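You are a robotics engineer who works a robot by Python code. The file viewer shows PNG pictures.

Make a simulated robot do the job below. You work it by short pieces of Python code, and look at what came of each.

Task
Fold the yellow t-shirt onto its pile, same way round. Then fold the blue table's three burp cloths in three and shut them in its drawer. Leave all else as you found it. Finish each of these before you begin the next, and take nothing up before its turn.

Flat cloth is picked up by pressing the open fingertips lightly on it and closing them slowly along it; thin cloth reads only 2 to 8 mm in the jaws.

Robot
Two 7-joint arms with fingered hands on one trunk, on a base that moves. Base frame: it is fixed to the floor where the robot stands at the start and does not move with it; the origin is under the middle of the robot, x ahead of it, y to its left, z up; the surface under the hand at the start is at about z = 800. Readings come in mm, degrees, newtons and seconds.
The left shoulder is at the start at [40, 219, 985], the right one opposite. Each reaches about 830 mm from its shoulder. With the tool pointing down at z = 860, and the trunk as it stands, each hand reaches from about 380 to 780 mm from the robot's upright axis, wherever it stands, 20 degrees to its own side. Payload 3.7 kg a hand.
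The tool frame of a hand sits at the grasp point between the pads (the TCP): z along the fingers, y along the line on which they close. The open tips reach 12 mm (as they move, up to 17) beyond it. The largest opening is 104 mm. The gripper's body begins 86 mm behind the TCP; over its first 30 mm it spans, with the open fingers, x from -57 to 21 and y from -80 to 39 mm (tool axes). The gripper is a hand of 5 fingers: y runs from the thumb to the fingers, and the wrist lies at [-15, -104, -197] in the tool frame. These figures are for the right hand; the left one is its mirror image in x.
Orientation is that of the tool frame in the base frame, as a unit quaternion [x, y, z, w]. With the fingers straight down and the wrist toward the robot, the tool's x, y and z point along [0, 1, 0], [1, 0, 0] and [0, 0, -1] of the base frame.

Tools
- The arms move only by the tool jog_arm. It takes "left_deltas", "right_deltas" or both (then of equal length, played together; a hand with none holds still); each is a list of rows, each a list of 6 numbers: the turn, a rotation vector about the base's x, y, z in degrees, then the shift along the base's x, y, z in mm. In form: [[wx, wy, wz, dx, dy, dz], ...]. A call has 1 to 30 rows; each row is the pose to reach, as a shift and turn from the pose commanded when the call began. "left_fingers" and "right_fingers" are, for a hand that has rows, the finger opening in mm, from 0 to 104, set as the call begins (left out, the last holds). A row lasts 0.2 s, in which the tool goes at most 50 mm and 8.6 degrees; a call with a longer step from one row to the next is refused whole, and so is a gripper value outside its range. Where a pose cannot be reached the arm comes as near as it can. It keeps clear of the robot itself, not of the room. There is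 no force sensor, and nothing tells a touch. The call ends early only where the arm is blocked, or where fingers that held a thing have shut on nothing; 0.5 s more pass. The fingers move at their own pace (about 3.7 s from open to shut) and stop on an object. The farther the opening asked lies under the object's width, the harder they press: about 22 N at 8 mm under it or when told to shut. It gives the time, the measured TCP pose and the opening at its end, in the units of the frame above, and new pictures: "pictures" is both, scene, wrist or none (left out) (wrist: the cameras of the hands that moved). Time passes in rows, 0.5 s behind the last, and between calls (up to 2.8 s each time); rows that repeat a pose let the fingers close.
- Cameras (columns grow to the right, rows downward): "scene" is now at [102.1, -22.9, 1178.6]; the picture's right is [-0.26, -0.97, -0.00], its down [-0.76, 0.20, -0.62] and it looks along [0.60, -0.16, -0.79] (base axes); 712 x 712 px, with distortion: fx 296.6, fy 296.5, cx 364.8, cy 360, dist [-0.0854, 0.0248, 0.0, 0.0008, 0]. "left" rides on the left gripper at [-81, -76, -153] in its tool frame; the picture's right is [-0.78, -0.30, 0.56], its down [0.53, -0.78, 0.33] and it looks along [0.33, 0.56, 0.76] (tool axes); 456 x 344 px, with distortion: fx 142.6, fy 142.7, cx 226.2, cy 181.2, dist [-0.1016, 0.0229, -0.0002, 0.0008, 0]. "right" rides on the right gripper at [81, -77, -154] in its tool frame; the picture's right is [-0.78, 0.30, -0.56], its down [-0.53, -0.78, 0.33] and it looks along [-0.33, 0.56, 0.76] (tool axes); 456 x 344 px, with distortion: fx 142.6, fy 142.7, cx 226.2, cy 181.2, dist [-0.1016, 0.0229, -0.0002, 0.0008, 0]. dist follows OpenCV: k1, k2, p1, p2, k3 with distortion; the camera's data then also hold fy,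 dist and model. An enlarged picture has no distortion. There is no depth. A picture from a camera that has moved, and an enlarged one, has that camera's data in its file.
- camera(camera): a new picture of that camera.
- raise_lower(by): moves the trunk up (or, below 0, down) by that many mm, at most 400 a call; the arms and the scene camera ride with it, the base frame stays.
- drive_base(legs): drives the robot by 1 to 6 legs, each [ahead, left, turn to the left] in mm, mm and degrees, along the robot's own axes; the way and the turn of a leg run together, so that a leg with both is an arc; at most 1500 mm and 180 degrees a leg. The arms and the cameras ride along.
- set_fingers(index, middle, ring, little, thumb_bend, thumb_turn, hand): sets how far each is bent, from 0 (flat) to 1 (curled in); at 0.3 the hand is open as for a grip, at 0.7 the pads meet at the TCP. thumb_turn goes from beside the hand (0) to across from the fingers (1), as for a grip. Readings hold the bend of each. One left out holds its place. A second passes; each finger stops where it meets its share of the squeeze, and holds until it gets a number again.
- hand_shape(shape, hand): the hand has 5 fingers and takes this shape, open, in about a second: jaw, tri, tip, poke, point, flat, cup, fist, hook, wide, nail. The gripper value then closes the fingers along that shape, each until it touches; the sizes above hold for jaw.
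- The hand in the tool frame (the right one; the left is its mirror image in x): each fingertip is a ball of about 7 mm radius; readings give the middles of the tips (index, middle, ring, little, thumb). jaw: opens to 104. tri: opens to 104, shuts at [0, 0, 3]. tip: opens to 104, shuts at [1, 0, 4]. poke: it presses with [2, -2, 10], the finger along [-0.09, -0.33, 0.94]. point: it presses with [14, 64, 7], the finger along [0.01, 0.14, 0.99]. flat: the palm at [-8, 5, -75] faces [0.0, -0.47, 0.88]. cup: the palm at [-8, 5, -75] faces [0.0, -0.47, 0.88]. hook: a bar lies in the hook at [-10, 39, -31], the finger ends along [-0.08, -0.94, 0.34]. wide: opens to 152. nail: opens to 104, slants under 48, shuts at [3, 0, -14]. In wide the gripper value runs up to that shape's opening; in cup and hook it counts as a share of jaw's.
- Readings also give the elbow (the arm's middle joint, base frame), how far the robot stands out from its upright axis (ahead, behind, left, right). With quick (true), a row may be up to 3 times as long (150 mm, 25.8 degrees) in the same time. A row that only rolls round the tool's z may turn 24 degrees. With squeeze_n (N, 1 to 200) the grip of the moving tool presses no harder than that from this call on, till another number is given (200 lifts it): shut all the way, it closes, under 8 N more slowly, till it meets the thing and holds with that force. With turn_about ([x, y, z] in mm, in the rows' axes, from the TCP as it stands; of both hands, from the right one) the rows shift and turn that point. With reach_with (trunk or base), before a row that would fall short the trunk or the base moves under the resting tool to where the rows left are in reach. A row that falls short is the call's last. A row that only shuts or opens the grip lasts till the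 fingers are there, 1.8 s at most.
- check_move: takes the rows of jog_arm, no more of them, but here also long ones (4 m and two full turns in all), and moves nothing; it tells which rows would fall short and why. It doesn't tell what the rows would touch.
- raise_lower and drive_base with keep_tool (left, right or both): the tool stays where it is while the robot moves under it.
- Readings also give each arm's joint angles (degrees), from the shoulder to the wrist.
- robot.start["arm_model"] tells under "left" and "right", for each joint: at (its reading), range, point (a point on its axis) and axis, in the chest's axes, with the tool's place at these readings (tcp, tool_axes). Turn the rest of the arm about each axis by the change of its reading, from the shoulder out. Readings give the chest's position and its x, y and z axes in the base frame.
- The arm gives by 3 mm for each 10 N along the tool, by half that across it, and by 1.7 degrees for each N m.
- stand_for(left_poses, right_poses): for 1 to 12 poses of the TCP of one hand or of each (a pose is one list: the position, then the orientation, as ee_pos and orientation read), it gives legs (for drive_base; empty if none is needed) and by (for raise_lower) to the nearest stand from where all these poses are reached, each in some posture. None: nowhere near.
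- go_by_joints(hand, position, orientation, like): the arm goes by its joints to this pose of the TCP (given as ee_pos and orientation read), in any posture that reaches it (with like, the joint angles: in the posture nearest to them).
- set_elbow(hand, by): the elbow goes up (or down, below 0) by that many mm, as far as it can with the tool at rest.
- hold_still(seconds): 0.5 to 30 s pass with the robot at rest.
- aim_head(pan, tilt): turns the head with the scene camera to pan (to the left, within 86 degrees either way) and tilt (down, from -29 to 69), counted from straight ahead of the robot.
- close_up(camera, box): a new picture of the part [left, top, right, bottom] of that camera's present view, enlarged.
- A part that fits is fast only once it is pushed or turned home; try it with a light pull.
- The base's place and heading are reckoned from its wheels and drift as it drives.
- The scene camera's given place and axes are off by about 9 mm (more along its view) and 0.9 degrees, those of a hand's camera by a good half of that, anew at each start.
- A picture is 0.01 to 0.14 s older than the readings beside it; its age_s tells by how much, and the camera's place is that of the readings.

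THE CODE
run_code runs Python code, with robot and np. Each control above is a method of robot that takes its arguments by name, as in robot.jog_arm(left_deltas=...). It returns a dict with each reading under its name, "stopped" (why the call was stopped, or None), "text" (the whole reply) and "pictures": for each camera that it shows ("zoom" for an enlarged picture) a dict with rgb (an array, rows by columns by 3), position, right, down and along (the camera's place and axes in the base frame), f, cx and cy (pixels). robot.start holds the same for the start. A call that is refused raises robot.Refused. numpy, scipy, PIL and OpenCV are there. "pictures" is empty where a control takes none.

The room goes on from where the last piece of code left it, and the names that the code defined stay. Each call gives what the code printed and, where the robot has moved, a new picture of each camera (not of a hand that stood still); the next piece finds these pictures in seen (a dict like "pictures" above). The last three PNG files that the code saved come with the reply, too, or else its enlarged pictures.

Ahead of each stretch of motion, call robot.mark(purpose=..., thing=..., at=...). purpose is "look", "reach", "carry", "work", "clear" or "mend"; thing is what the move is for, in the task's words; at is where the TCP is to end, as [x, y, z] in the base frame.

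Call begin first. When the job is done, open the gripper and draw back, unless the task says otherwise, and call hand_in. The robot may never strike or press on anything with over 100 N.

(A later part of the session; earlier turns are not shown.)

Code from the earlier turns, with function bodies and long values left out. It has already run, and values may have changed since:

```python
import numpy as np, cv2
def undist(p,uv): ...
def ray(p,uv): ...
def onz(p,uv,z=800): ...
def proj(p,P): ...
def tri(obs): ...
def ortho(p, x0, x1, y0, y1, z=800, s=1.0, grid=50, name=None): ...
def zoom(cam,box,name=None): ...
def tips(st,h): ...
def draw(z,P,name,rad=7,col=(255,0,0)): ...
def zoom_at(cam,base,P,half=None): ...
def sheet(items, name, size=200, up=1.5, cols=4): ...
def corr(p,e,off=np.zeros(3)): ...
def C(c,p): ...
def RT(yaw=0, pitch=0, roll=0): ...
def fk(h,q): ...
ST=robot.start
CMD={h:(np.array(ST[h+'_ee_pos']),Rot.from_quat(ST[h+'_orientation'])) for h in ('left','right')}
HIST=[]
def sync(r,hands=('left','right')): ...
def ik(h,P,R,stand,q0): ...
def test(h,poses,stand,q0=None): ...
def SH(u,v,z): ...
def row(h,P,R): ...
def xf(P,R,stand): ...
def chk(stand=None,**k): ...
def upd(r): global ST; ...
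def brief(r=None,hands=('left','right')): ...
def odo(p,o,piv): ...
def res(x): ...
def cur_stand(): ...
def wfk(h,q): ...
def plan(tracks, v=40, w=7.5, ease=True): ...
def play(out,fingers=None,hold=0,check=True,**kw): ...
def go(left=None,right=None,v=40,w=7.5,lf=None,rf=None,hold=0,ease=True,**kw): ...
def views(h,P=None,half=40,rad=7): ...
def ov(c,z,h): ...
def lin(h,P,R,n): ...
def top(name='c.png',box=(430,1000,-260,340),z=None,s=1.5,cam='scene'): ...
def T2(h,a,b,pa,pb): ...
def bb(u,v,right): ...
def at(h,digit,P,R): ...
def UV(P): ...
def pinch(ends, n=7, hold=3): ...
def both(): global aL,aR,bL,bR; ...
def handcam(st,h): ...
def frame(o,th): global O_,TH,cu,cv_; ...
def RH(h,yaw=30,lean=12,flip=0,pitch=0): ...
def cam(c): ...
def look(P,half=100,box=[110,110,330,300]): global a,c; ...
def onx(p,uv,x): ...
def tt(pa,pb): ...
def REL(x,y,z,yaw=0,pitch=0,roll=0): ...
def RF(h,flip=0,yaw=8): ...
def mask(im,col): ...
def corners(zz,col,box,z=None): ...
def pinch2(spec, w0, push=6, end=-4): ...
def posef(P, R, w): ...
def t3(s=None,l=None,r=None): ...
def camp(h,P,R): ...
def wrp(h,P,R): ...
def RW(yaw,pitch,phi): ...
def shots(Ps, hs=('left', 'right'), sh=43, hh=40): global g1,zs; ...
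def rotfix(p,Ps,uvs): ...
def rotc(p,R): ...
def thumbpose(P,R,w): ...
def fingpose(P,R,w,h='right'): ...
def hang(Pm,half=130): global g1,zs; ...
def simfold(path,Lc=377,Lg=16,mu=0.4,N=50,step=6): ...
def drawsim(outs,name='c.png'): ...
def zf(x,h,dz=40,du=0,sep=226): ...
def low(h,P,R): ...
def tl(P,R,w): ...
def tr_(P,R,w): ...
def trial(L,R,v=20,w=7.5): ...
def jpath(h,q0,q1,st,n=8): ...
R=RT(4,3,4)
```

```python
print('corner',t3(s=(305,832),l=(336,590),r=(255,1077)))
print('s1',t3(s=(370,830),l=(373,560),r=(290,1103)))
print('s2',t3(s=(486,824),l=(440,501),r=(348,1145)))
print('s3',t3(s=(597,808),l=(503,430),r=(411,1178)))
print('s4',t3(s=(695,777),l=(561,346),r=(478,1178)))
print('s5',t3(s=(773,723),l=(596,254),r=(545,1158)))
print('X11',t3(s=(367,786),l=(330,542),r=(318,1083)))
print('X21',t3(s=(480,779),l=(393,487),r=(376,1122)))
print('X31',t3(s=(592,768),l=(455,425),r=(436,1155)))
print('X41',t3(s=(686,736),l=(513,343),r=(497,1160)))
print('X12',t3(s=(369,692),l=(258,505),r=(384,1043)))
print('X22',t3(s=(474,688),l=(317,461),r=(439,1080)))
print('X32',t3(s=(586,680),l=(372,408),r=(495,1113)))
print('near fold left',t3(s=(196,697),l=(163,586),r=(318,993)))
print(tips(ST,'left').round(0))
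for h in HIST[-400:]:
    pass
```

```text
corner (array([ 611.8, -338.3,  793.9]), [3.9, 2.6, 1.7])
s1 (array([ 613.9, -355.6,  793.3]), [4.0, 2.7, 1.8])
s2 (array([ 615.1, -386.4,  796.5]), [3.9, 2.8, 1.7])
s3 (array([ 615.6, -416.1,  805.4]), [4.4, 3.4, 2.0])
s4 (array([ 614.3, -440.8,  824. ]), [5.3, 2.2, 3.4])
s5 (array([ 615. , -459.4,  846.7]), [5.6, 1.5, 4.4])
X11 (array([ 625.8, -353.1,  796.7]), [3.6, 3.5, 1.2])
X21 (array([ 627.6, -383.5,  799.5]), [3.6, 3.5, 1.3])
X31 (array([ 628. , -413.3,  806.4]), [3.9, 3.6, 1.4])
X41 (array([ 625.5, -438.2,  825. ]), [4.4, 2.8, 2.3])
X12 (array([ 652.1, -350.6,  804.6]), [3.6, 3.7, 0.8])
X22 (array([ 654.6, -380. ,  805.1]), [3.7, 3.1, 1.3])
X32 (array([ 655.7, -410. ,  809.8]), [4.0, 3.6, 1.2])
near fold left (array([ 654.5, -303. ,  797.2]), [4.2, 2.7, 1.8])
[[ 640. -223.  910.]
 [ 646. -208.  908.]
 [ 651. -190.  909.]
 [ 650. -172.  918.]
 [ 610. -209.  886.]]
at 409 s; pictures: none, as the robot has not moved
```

```python
PR,RR=CMD['right']
print('R cam',camp('right',PR,RR).round(0),'wrist',wrp('right',PR,RR).round(0))
w=54
for R in (RT(-14,45,-10),RT(-25,45,-12),RT(-32,45,-12)):
  for T in ([585,-425,815],[624,-436,809]):
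    P,_=tl(T,R,w)
    idx=P+R.apply([-6,w/2+7,3])
    print(P.round(0),'cam',camp('left',P,R).round(0),'dist',np.linalg.norm(camp('left',P,R)-camp('right',PR,RR)).round(0),'wr',wrp('left',P,R).round(0),'index',idx.round(0))
R=RT(-22,45,-12)
L=[tl([585,-330,850],R,w),tl([588,-420,814],R,w),tl([623,-436,809],R,w),tl([624,-400,810],RT(-16,45,-11),w),tl([623,-364,815],RT(-12,45,-10),w)]
print(trial(L,None))
test('left',L,cur_stand());
```

```text
R cam [ 461. -559. 1012.] wrist [ 472. -667. 1007.]
[ 608. -428.  841.] cam [ 429. -438.  903.] dist 166.0 wr [ 417. -330.  902.] index [ 631. -440.  863.]
[ 647. -439.  835.] cam [ 468. -449.  897.] dist 159.0 wr [ 456. -341.  896.] index [ 670. -451.  857.]
[ 607. -432.  841.] cam [ 430. -402.  905.] dist 193.0 wr [ 442. -294.  901.] index [ 627. -449.  863.]
[ 646. -443.  835.] cam [ 469. -413.  899.] dist 185.0 wr [ 481. -305.  895.] index [ 666. -460.  857.]
[ 605. -434.  841.] cam [ 434. -383.  905.] dist 208.0 wr [ 459. -277.  901.] index [ 623. -453.  863.]
[ 644. -445.  835.] cam [ 473. -394.  899.] dist 201.0 wr [ 498. -288.  895.] index [ 662. -464.  857.]
(18, 'every row is in reach')
left [ 607.  -336.   875.6] [ 25.  44. -52. 118. -14. -25.  69.] err 0.0 elbow [249.  20. 922.]
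left [ 610.  -426.   839.6] [ 22.  26. -55. 110. -22. -29.  63.] err 0.0 elbow [263. -63. 868.]
left [ 645.  -442.   834.6] [ 27.  22. -56. 101. -21. -26.  63.] err 0.0 elbow [289. -85. 871.]
left [ 646.7 -403.8  835.6] [ 23.  24. -52. 105. -25. -31.  65.] err 0.0 elbow [268. -76. 864.]
left [ 646.  -366.3  840.6] [ 20.  26. -48. 109. -26. -34.  65.] err 0.0 elbow [253. -62. 865.]
at 409 s; pictures: scene
```

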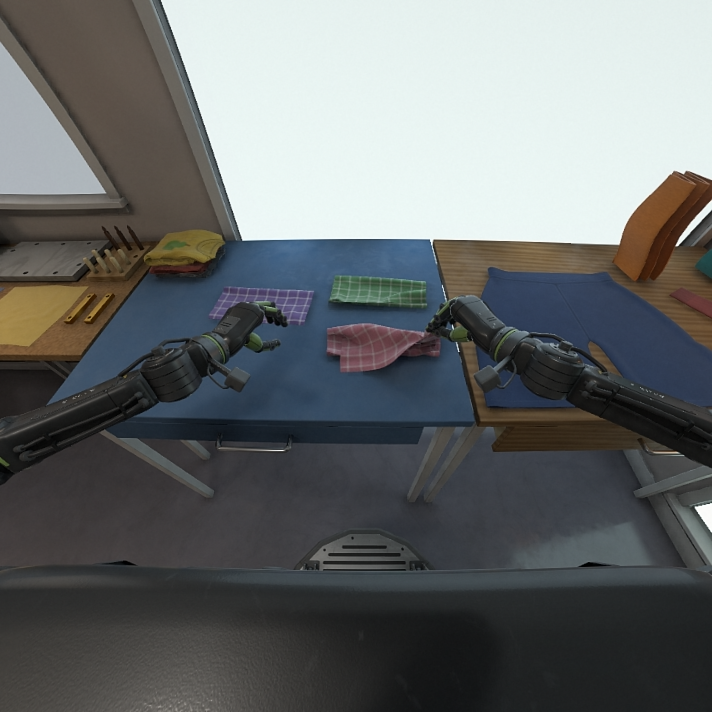

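```python
robot.mark(purpose='reach',thing='pink burp cloth',at=[646,-366,840])
w=54; R=RT(-16,45,-10)
go(left=[tl([588,-330,852],R,w),tl([590,-415,818],R,w),tl([596,-432,810],R,w)],v=[34,24,10],lf=w)
brief(hands=['left']); print(tips(ST,'left').round(0))
shots([615,-425,820],sh=45,hh=50)
```

```text
t 412.7 base [118.1, -417.3, 3.3] chest [123.3, -418.5, 1133.5]
left [ 618.7 -434.6  835.1] d [ 0.   1.2 -0.5] w 52.7 q [ 27.  24. -64. 108. -34. -42.  77.] elb [287. -73. 875.]
[[ 642. -449.  857.]
 [ 649. -433.  856.]
 [ 653. -416.  856.]
 [ 652. -398.  865.]
 [ 597. -429.  808.]]
at 413 s; pictures: scene, left, a.png, b.png
```

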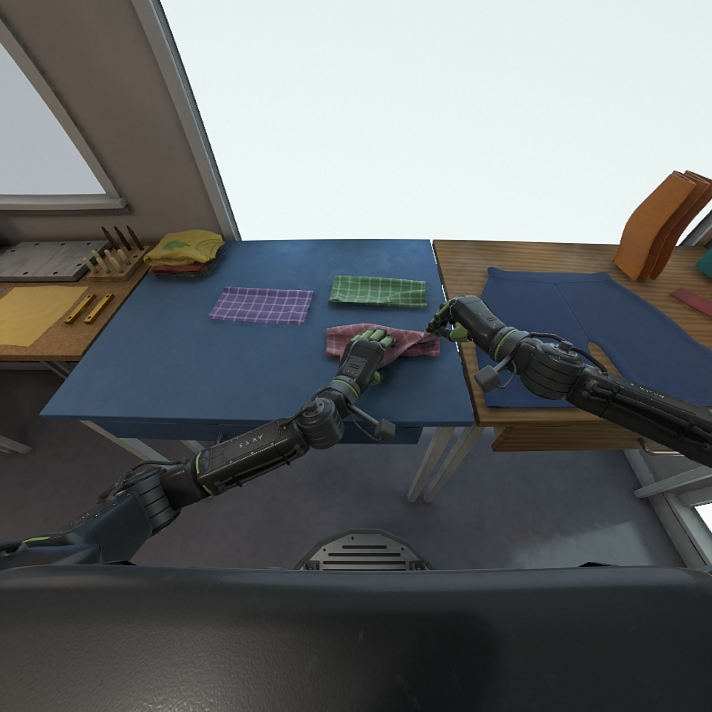

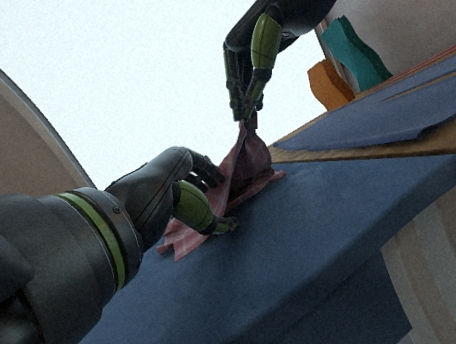

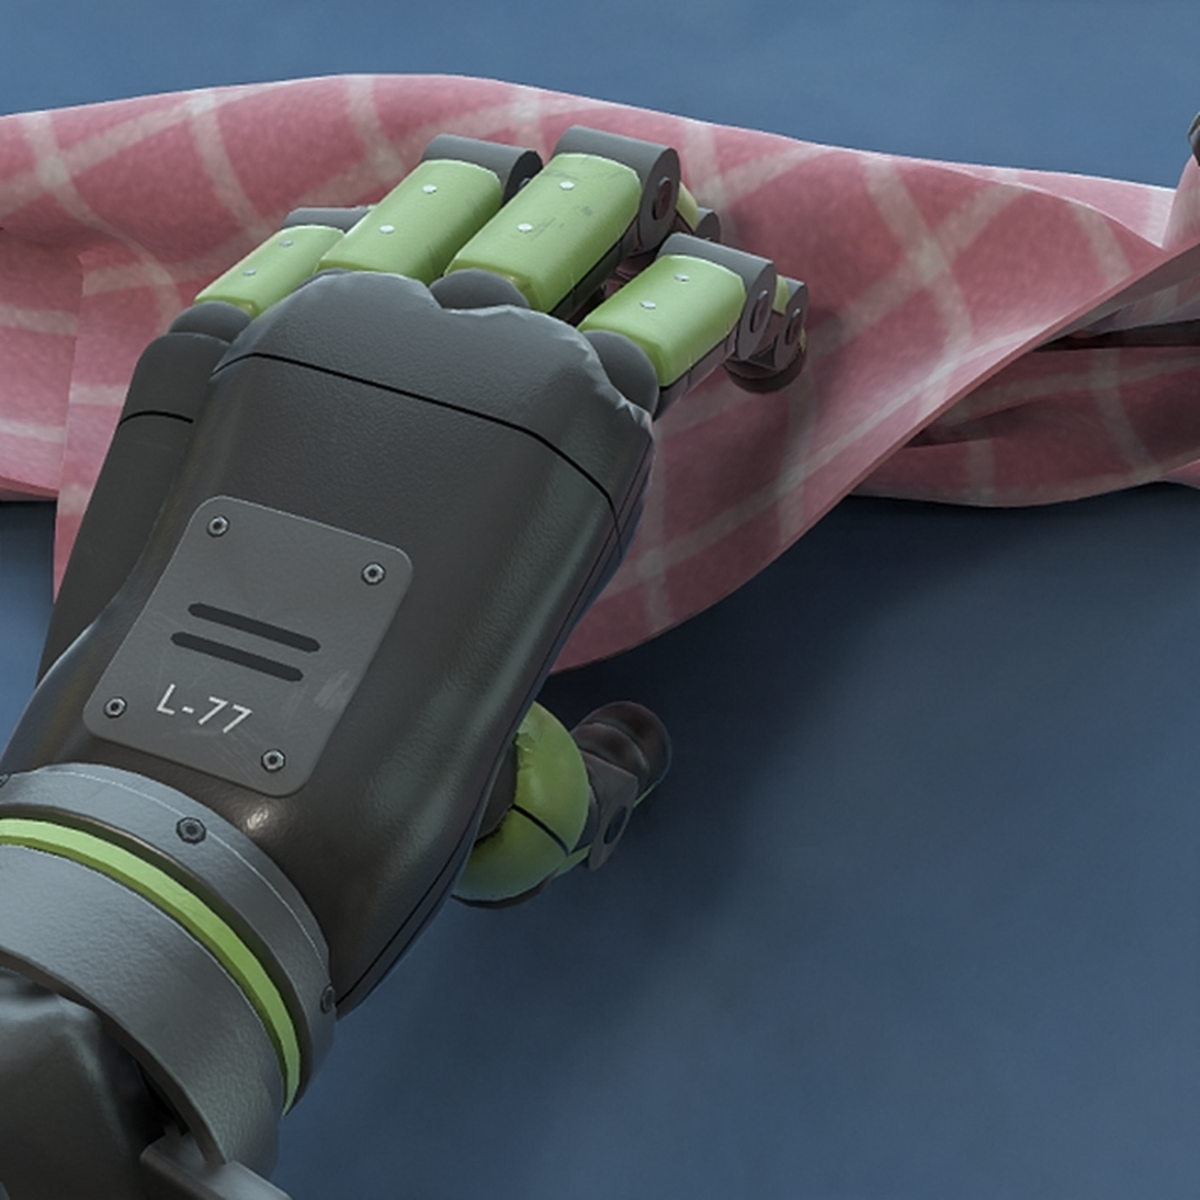

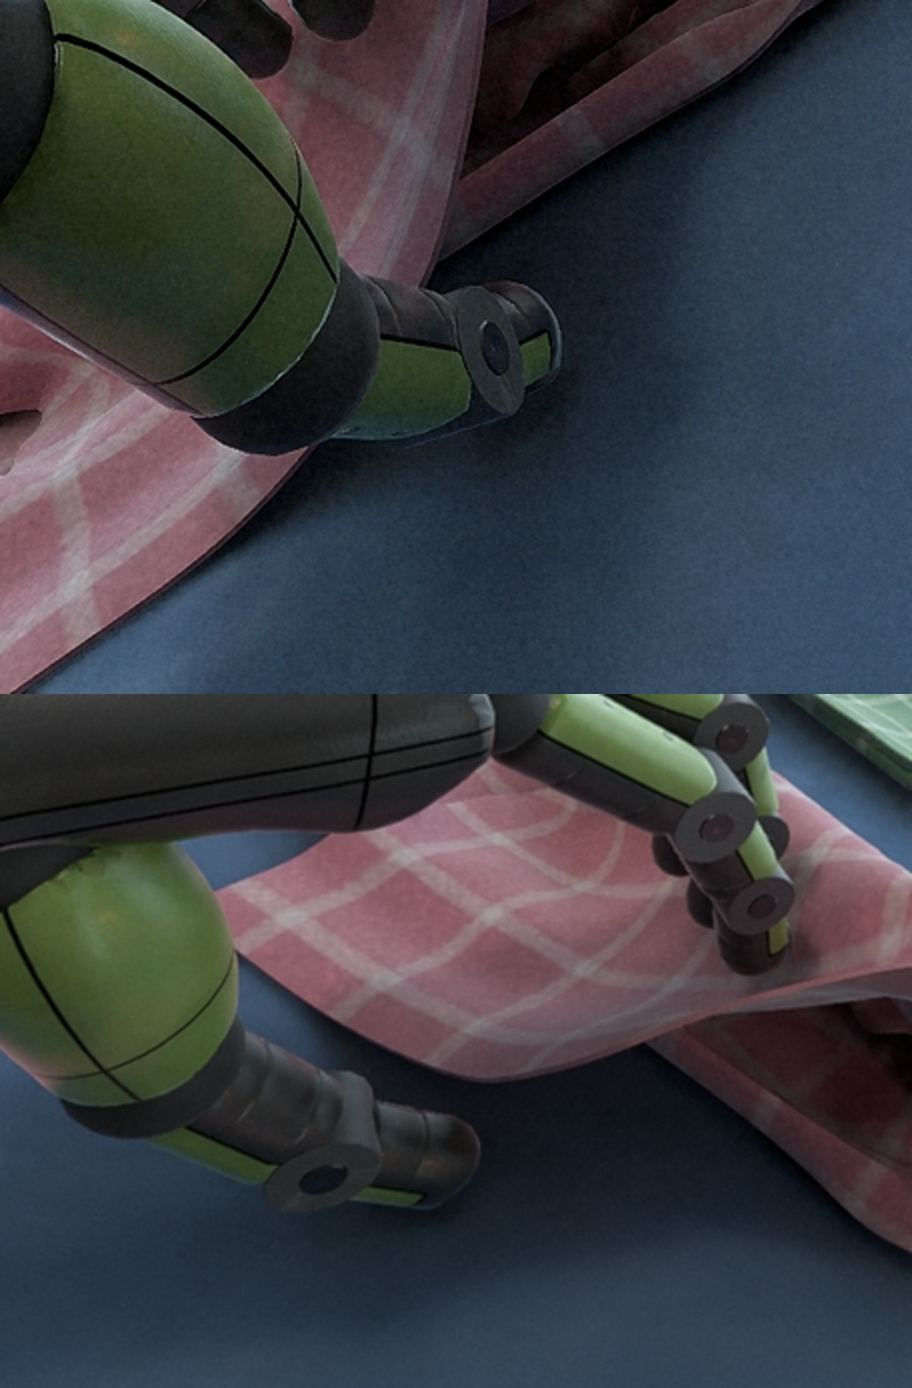

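```python
print('thumb',t3(s=(626,748),l=(515,332),r=(438,1157)))
print('s4',t3(s=(660,632),r=(545,1073)))
print('s3 r only',t3(s=(540,675),r=(435,1068)))
print('s5',t3(s=(792,545),l=(452,222),r=(655,1038)))
print('index',t3(s=(765,355),l=(335,5),r=(755,940)))
```

```text
thumb (array([ 601.6, -433.2,  805.8]), [3.1, 2.0, 2.4])
s4 (array([ 617.7, -437.8,  817.7]), [3.7, 3.7])
s3 r only (array([ 612.5, -418. ,  808.2]), [1.7, 1.7])
s5 (array([ 637. , -445.5,  818.1]), [14.4, 14.1, 6.9])
index (array([ 648.5, -446.5,  852.9]), [7.0, 12.7, 7.0])
at 413 s; pictures: none, as the robot has not moved
```

```python
w=54
go(left=[tl([606,-438,809.5],RT(-16,45,-10),w),tl([623,-438,809.5],RT(-16,45,-10),w),tl([624,-405,810],RT(-14,45,-10),w),tl([622,-366,814],RT(-12,45,-10),w)],v=[8,9,12,12])
brief(hands=['left']); print(tips(ST,'left').round(0))
shots([620,-375,820],sh=45,hh=50)
```

```text
t 415.1 base [118.1, -417.3, 3.3] chest [123.2, -418.0, 1133.3]
left [ 644.5 -367.2  840.1] d [-0.5  1.1  0.5] w 52.7 q [ 27.  32. -59. 109. -31. -39.  79.] elb [278. -37. 891.]
[[ 669. -380.  862.]
 [ 674. -363.  861.]
 [ 677. -346.  861.]
 [ 676. -328.  870.]
 [ 622. -363.  813.]]
at 415 s; pictures: scene, left, a.png, b.png
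```

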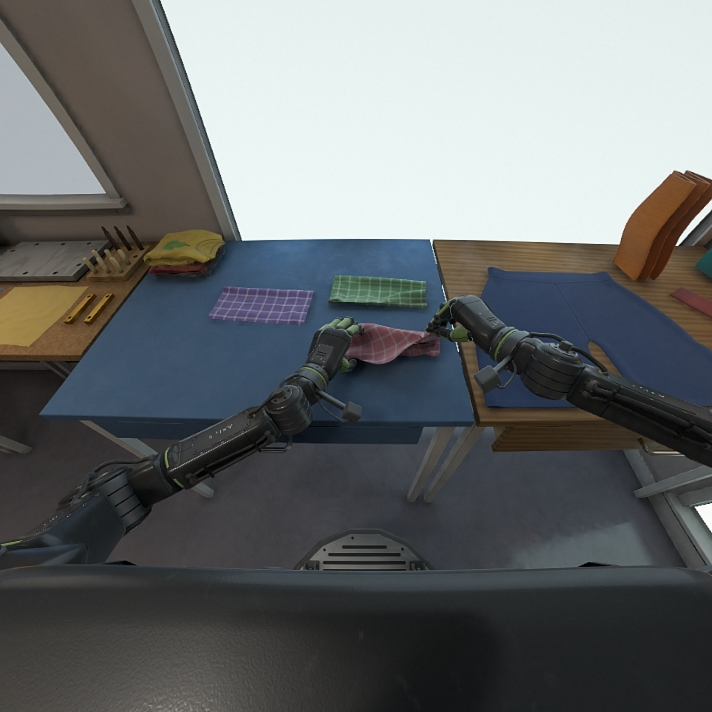

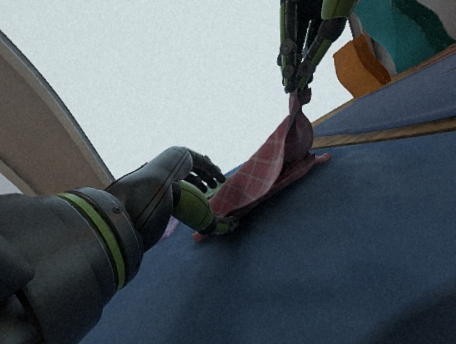

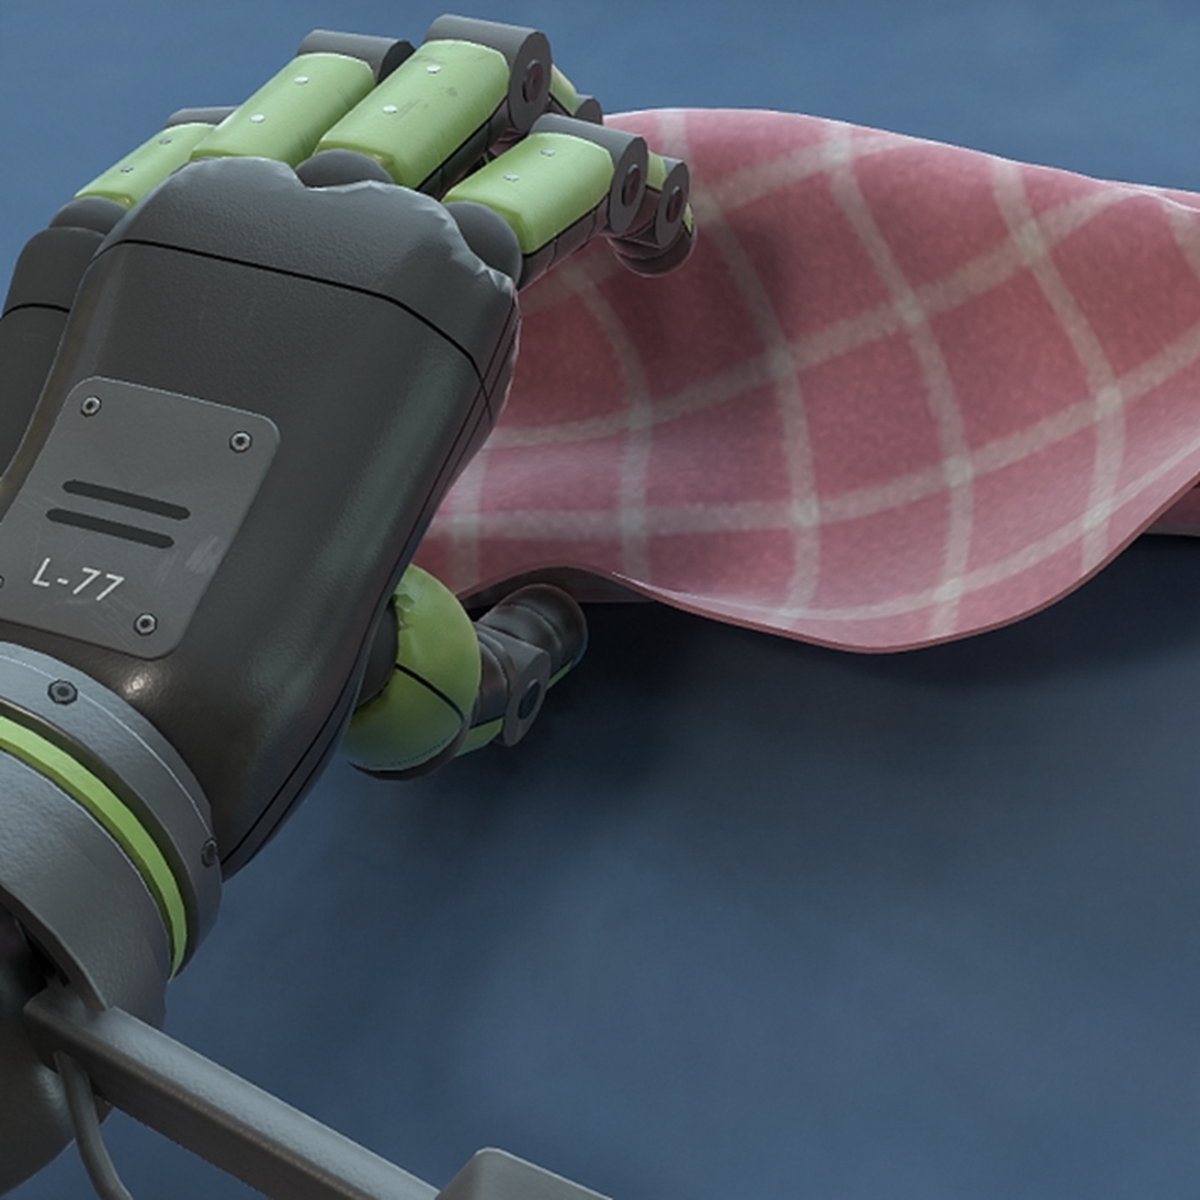

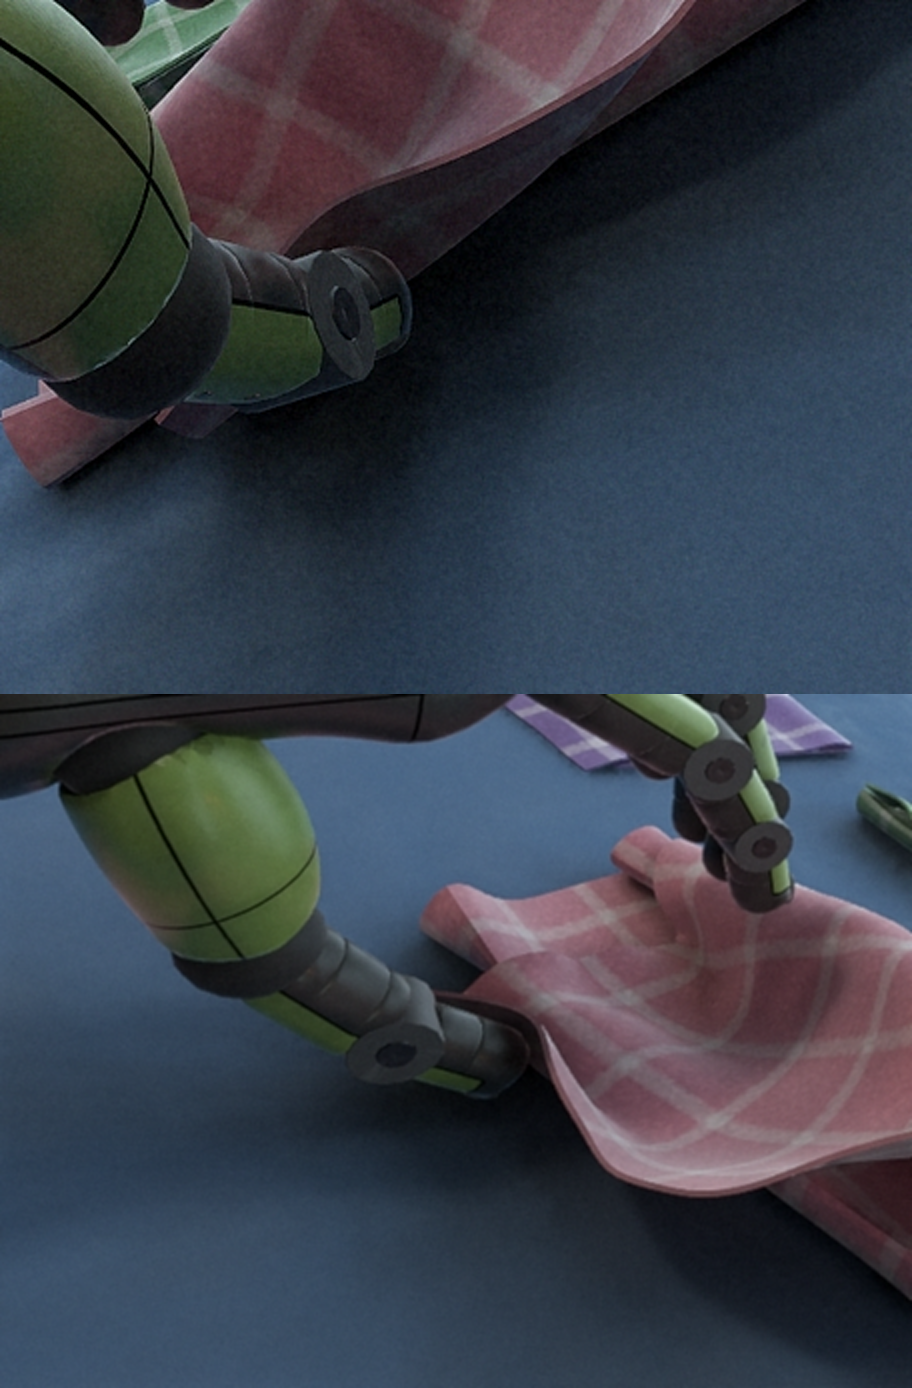

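```python
shots([628,-365,818],sh=28,hh=38)
```

```text
at 415 s; pictures: a.png, b.png
```

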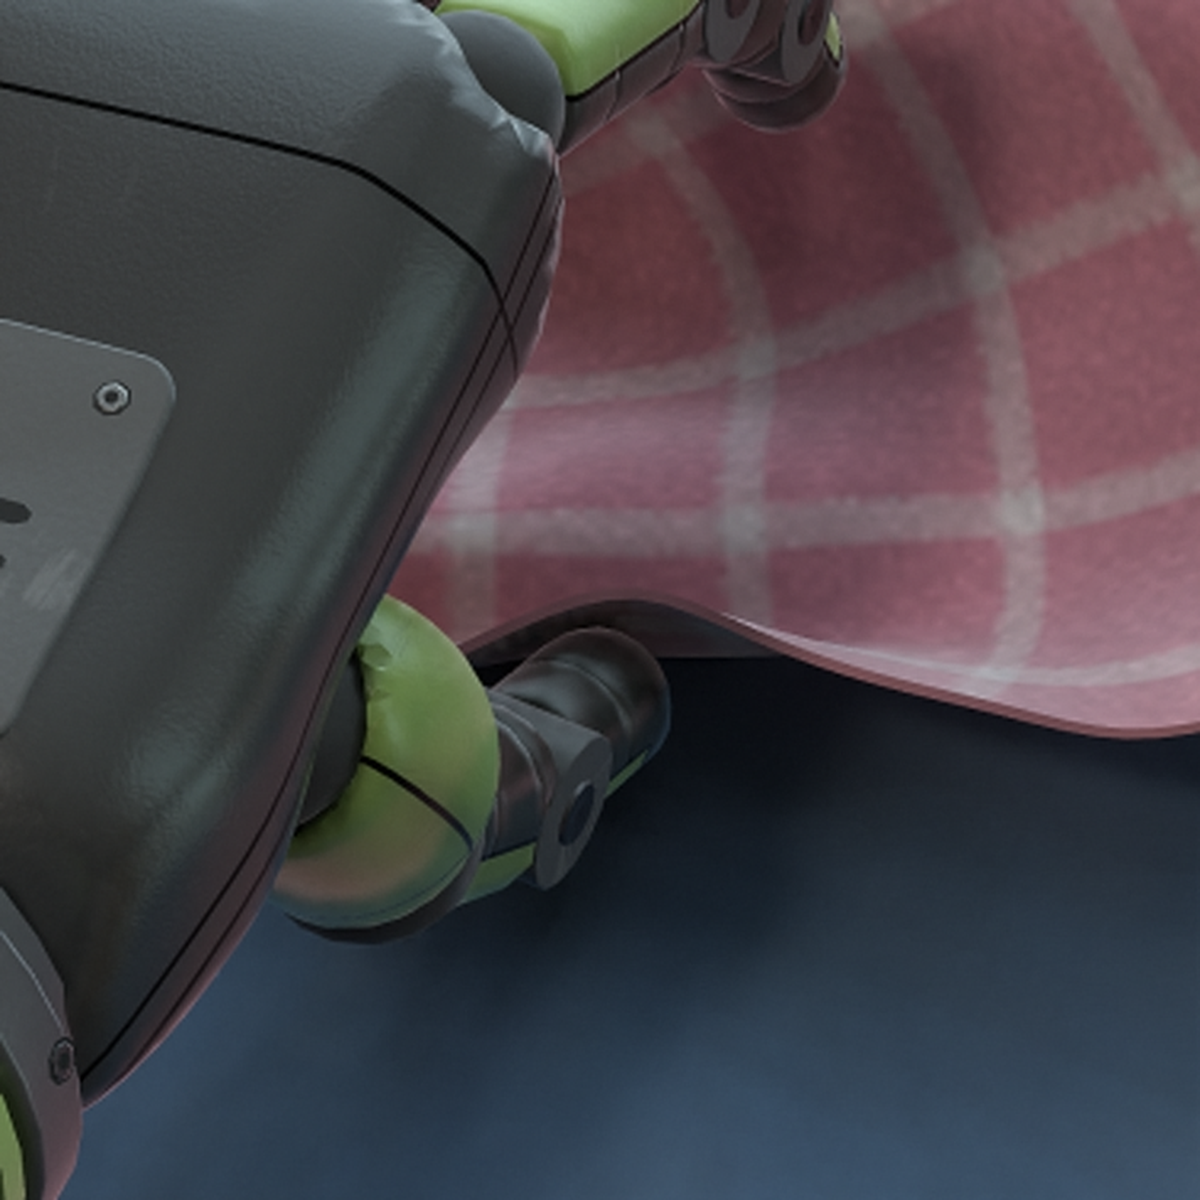

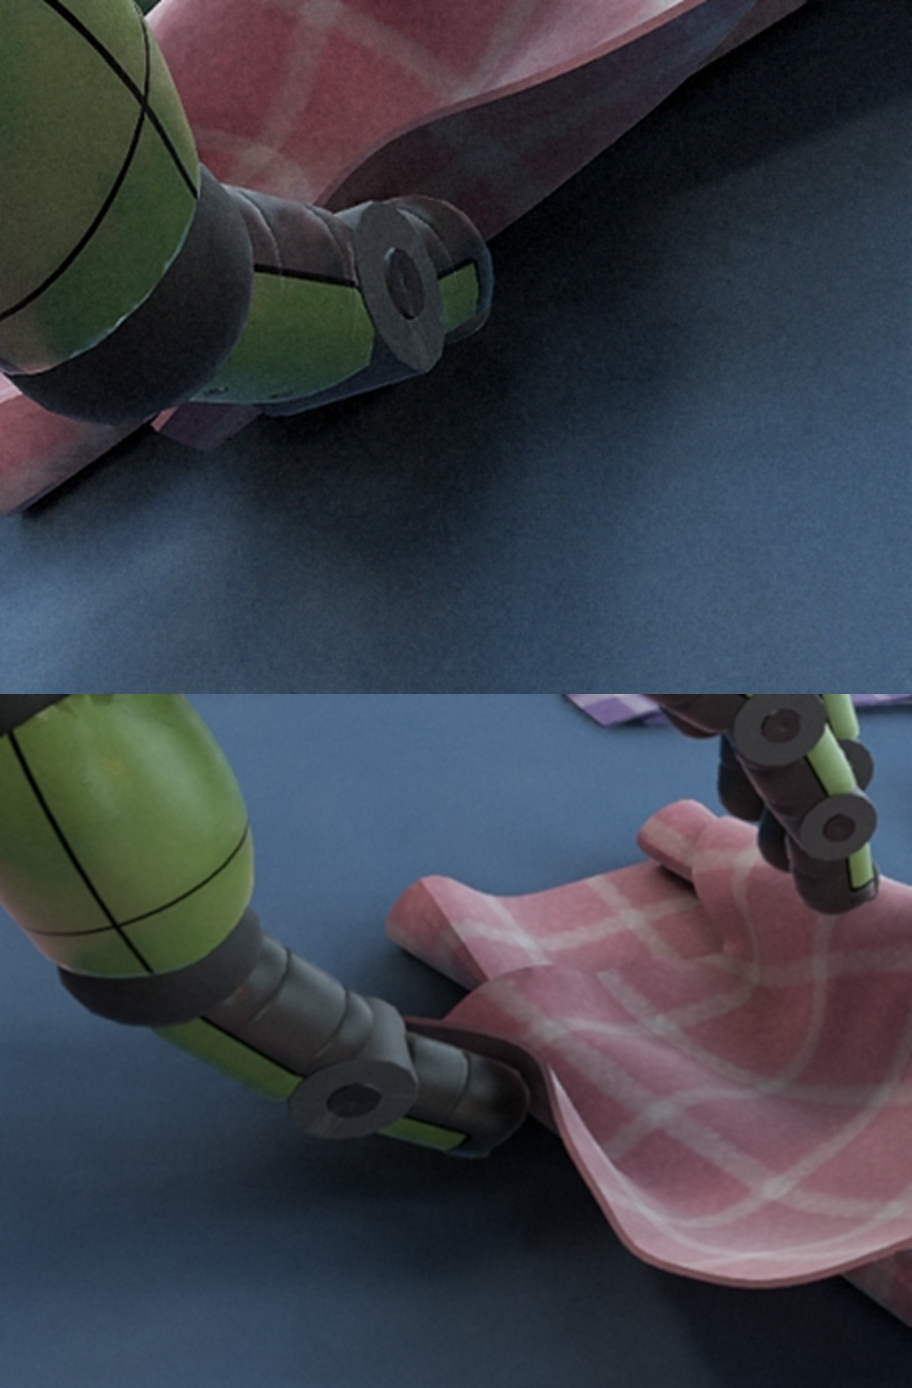

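```python
print('thumb',t3(s=(603,695),l=(440,255),r=(480,1108)))
print('peak',t3(s=(630,598),l=(390,140),r=(535,1055)))
print('edge s2',t3(s=(765,630),l=(485,90),r=(552,1090)))
print('edge s3',t3(s=(995,712),l=(690,5),r=(625,1245)))
print('X22',t3(s=(745,530),l=(465,75),r=(612,1133)))
print('X12',t3(s=(472,530),l=(265,170),r=(555,1035)))
print('X23',t3(s=(750,362),l=(322,12),r=(720,1075)))
print('corner',t3(l=(155,428),r=(400,1018)))
print('foot',t3(s=(720,657),l=(540,200)))
```

```text
thumb (array([ 628.9, -367.8,  809.4]), [3.2, 2.5, 2.3])
peak (array([ 632.9, -370.5,  822. ]), [3.8, 3.4, 3.2])
edge s2 (array([ 626.8, -383.5,  824.6]), [3.3, 3.0, 2.5])
edge s3 (array([ 623.4, -409. ,  817.9]), [4.1, 7.0, 5.7])
X22 (array([ 643.1, -382.8,  816.8]), [2.3, 6.8, 7.5])
X12 (array([ 646.9, -355.3,  816.9]), [6.2, 7.8, 7.8])
X23 (array([ 663.3, -378.3,  823.4]), [3.1, 14.2, 11.7])
corner (array([ 643.4, -328.1,  801.1]), [4.6, 4.6])
foot (array([ 629.2, -379.5,  811.5]), [0.8, 0.8])
at 415 s; pictures: none, as the robot has not moved
```

```python
rows=[]
for k in range(1,9):
    wk=max(53-5.0*max(k-0.3,0),18); pit=np.interp(k,[0,3,8],[45,44,33]); z=np.interp(k,[0,4],[814,809.5])
    rows.append(tl([622.5,-365,z],RT(-10,pit,-8),wk))
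play({'left':rows},{'left':18},hold=0)
brief(hands=['left']); print(tips(ST,'left').round(0))
shots([632,-365,815],sh=28,hh=38)
```

```text
t 417.3 base [118.1, -417.3, 3.3] chest [123.5, -418.2, 1133.6]
left [ 635.3 -363.4  819.6] d [-0.2  1.4 -0.5] w 18.1 q [ 32.  31. -62. 111. -15. -51.  70.] elb [299. -38. 902.]
[[ 649. -372.  825.]
 [ 653. -357.  824.]
 [ 657. -339.  826.]
 [ 655. -323.  835.]
 [ 623. -362.  808.]]
at 417 s; pictures: scene, left, a.png, b.png
```

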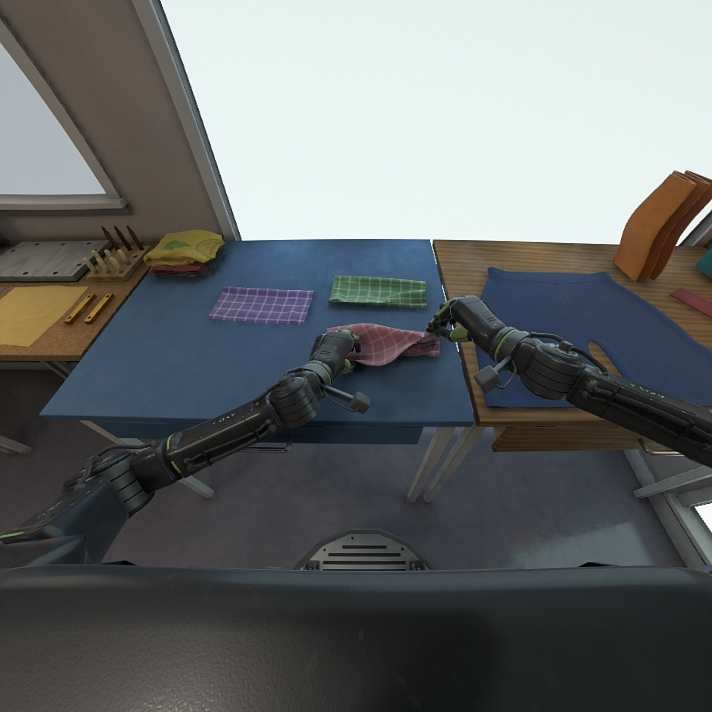

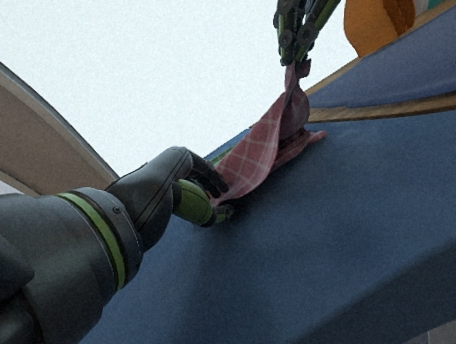

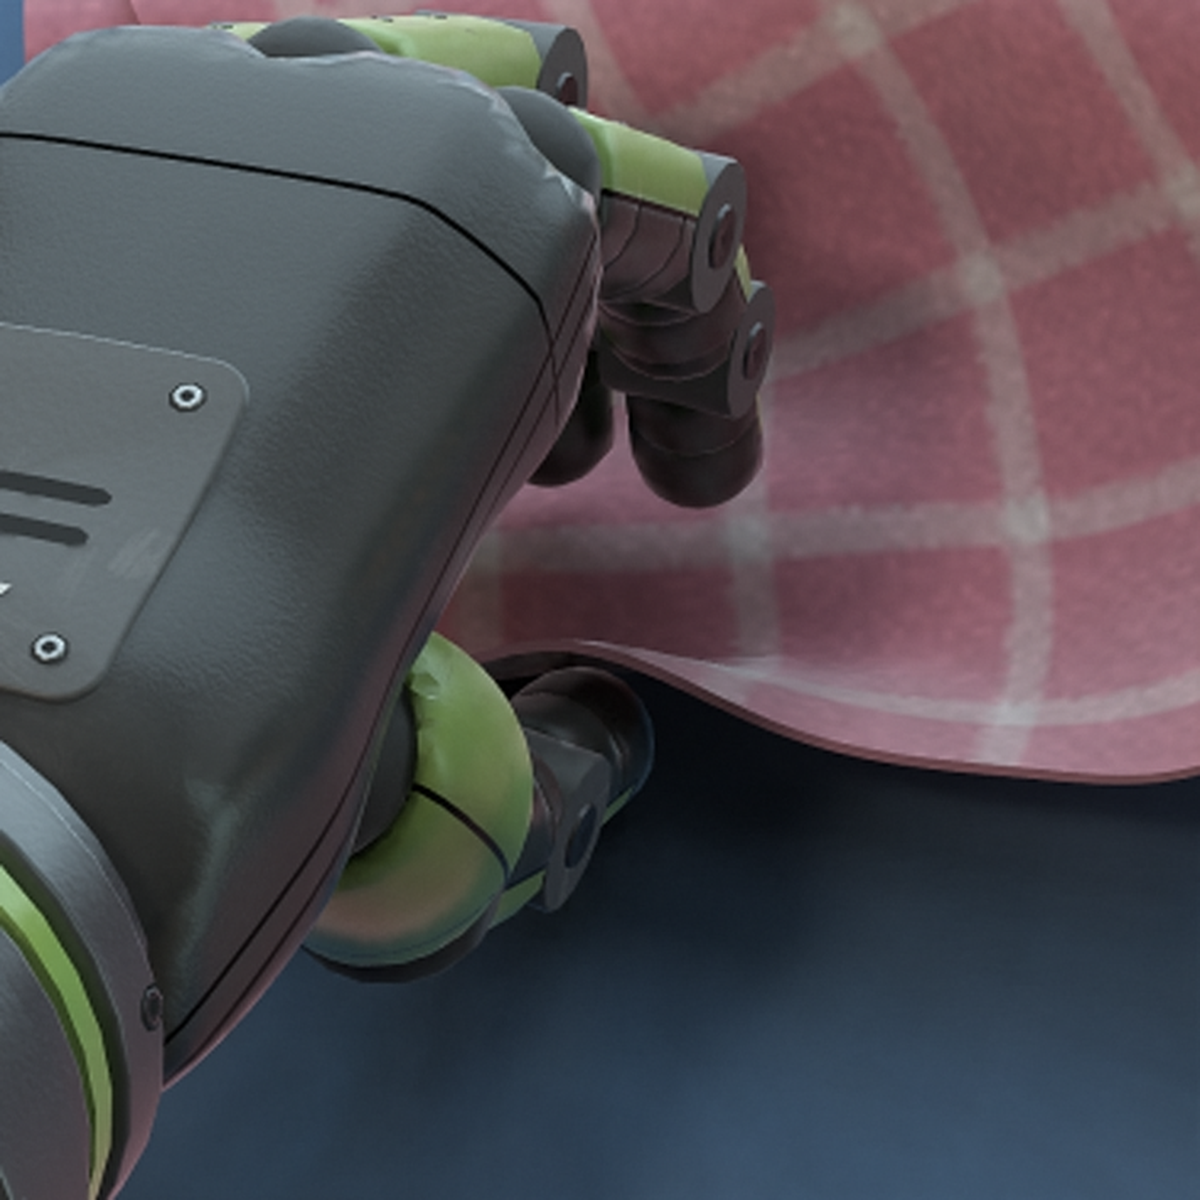

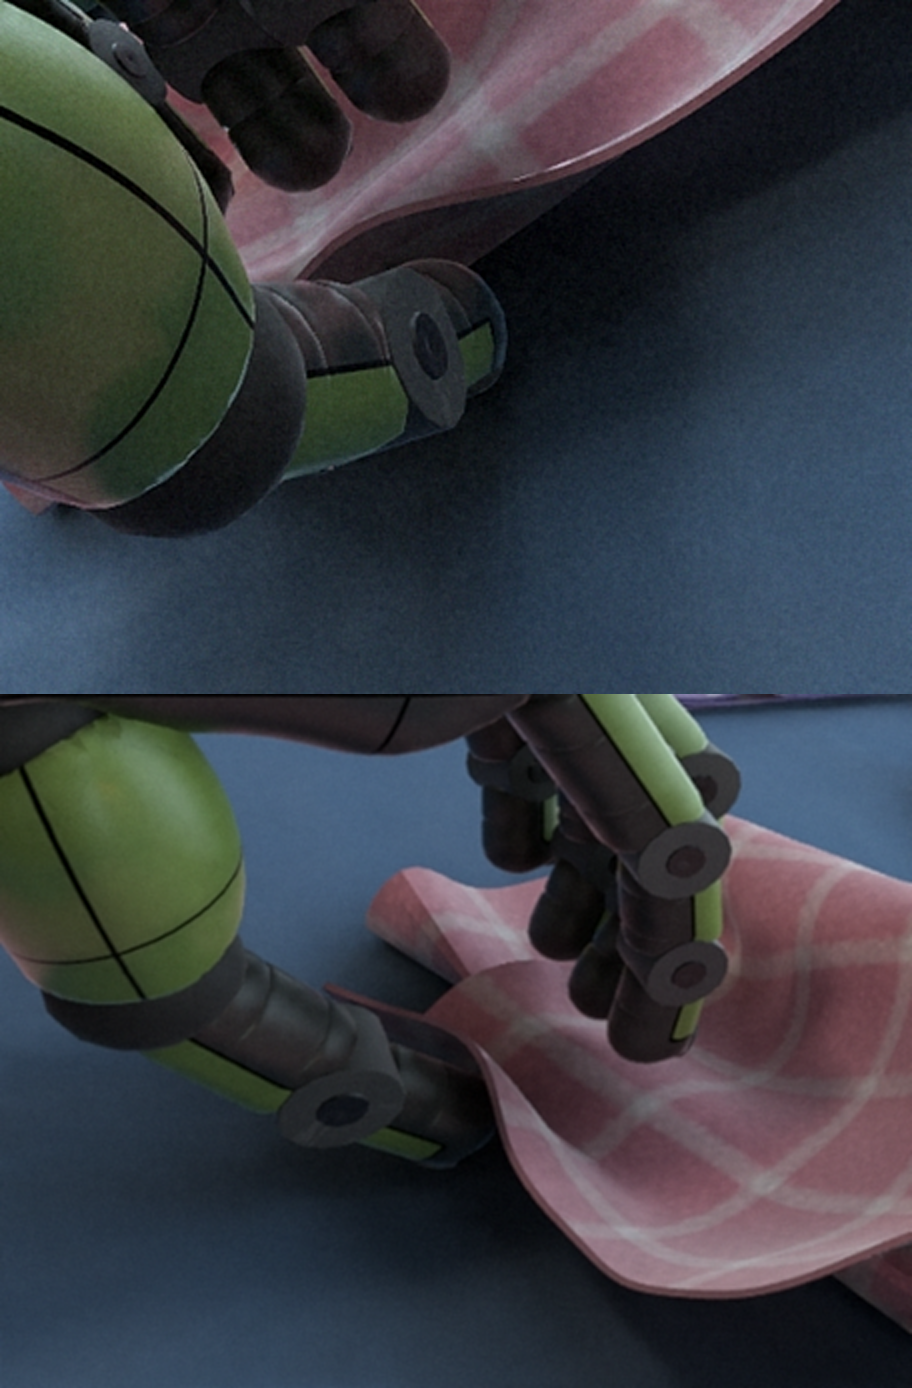

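```python
rows=[tl([623,-365,809.5+k*0.3],RT(-10,33-k*1.2,-8),max(18-5*k,0)) for k in range(1,5)]
play({'left':rows},{'left':0},hold=3)
brief(hands=['left']); print(ST['left_fingertips'])
robot.mark(purpose='mend',thing='pink burp cloth',at=[640,-316,930])
L=[([632,-355,845],RT(-11,30,-9)),([640,-322,925],RT(-12,33,-12))]
Rr=[([630,-530,925],RT(22,37,16)),([632,-530,928],RT(22,33,14))]
print(trial(L,Rr))
go(left=L,right=Rr,v=[12,20])
brief()
shots([650,-425,890],sh=85,hh=90)
```

```text
t 419.2 base [118.1, -417.3, 3.3] chest [123.4, -418.2, 1133.6]
left [ 629.1 -362.3  816.2] d [0.  1.3 0.2] w 0.0 q [ 34.  32. -63. 112.  -8. -55.  67.] elb [306. -36. 909.]
[[-5.4, 6.4, 4.5], [12.5, -0.1, 3.6], [28.1, 0.2, 1.3], [43.1, 1.2, -12.5], [0.0, -6.0, 3.5]]
(7, 'every row is in reach')
t 421.4 base [118.1, -417.3, 3.3] chest [123.8, -417.6, 1133.0]
left [ 639.6 -320.2  925.3] d [-0.4  1.8  0.3] w 0.0 q [ 45.  44. -58. 122.  10. -51.  65.] elb [315.  21. 970.]
right [ 632.2 -530.3  927.5] d [ 0.2 -0.3 -0.5] w 0.0 q [ 53.  64. -69. 124.  15. -31.  72.] elb [ 317. -904. 1046.]
at 422 s; pictures: scene, right, left, a.png, b.png
```

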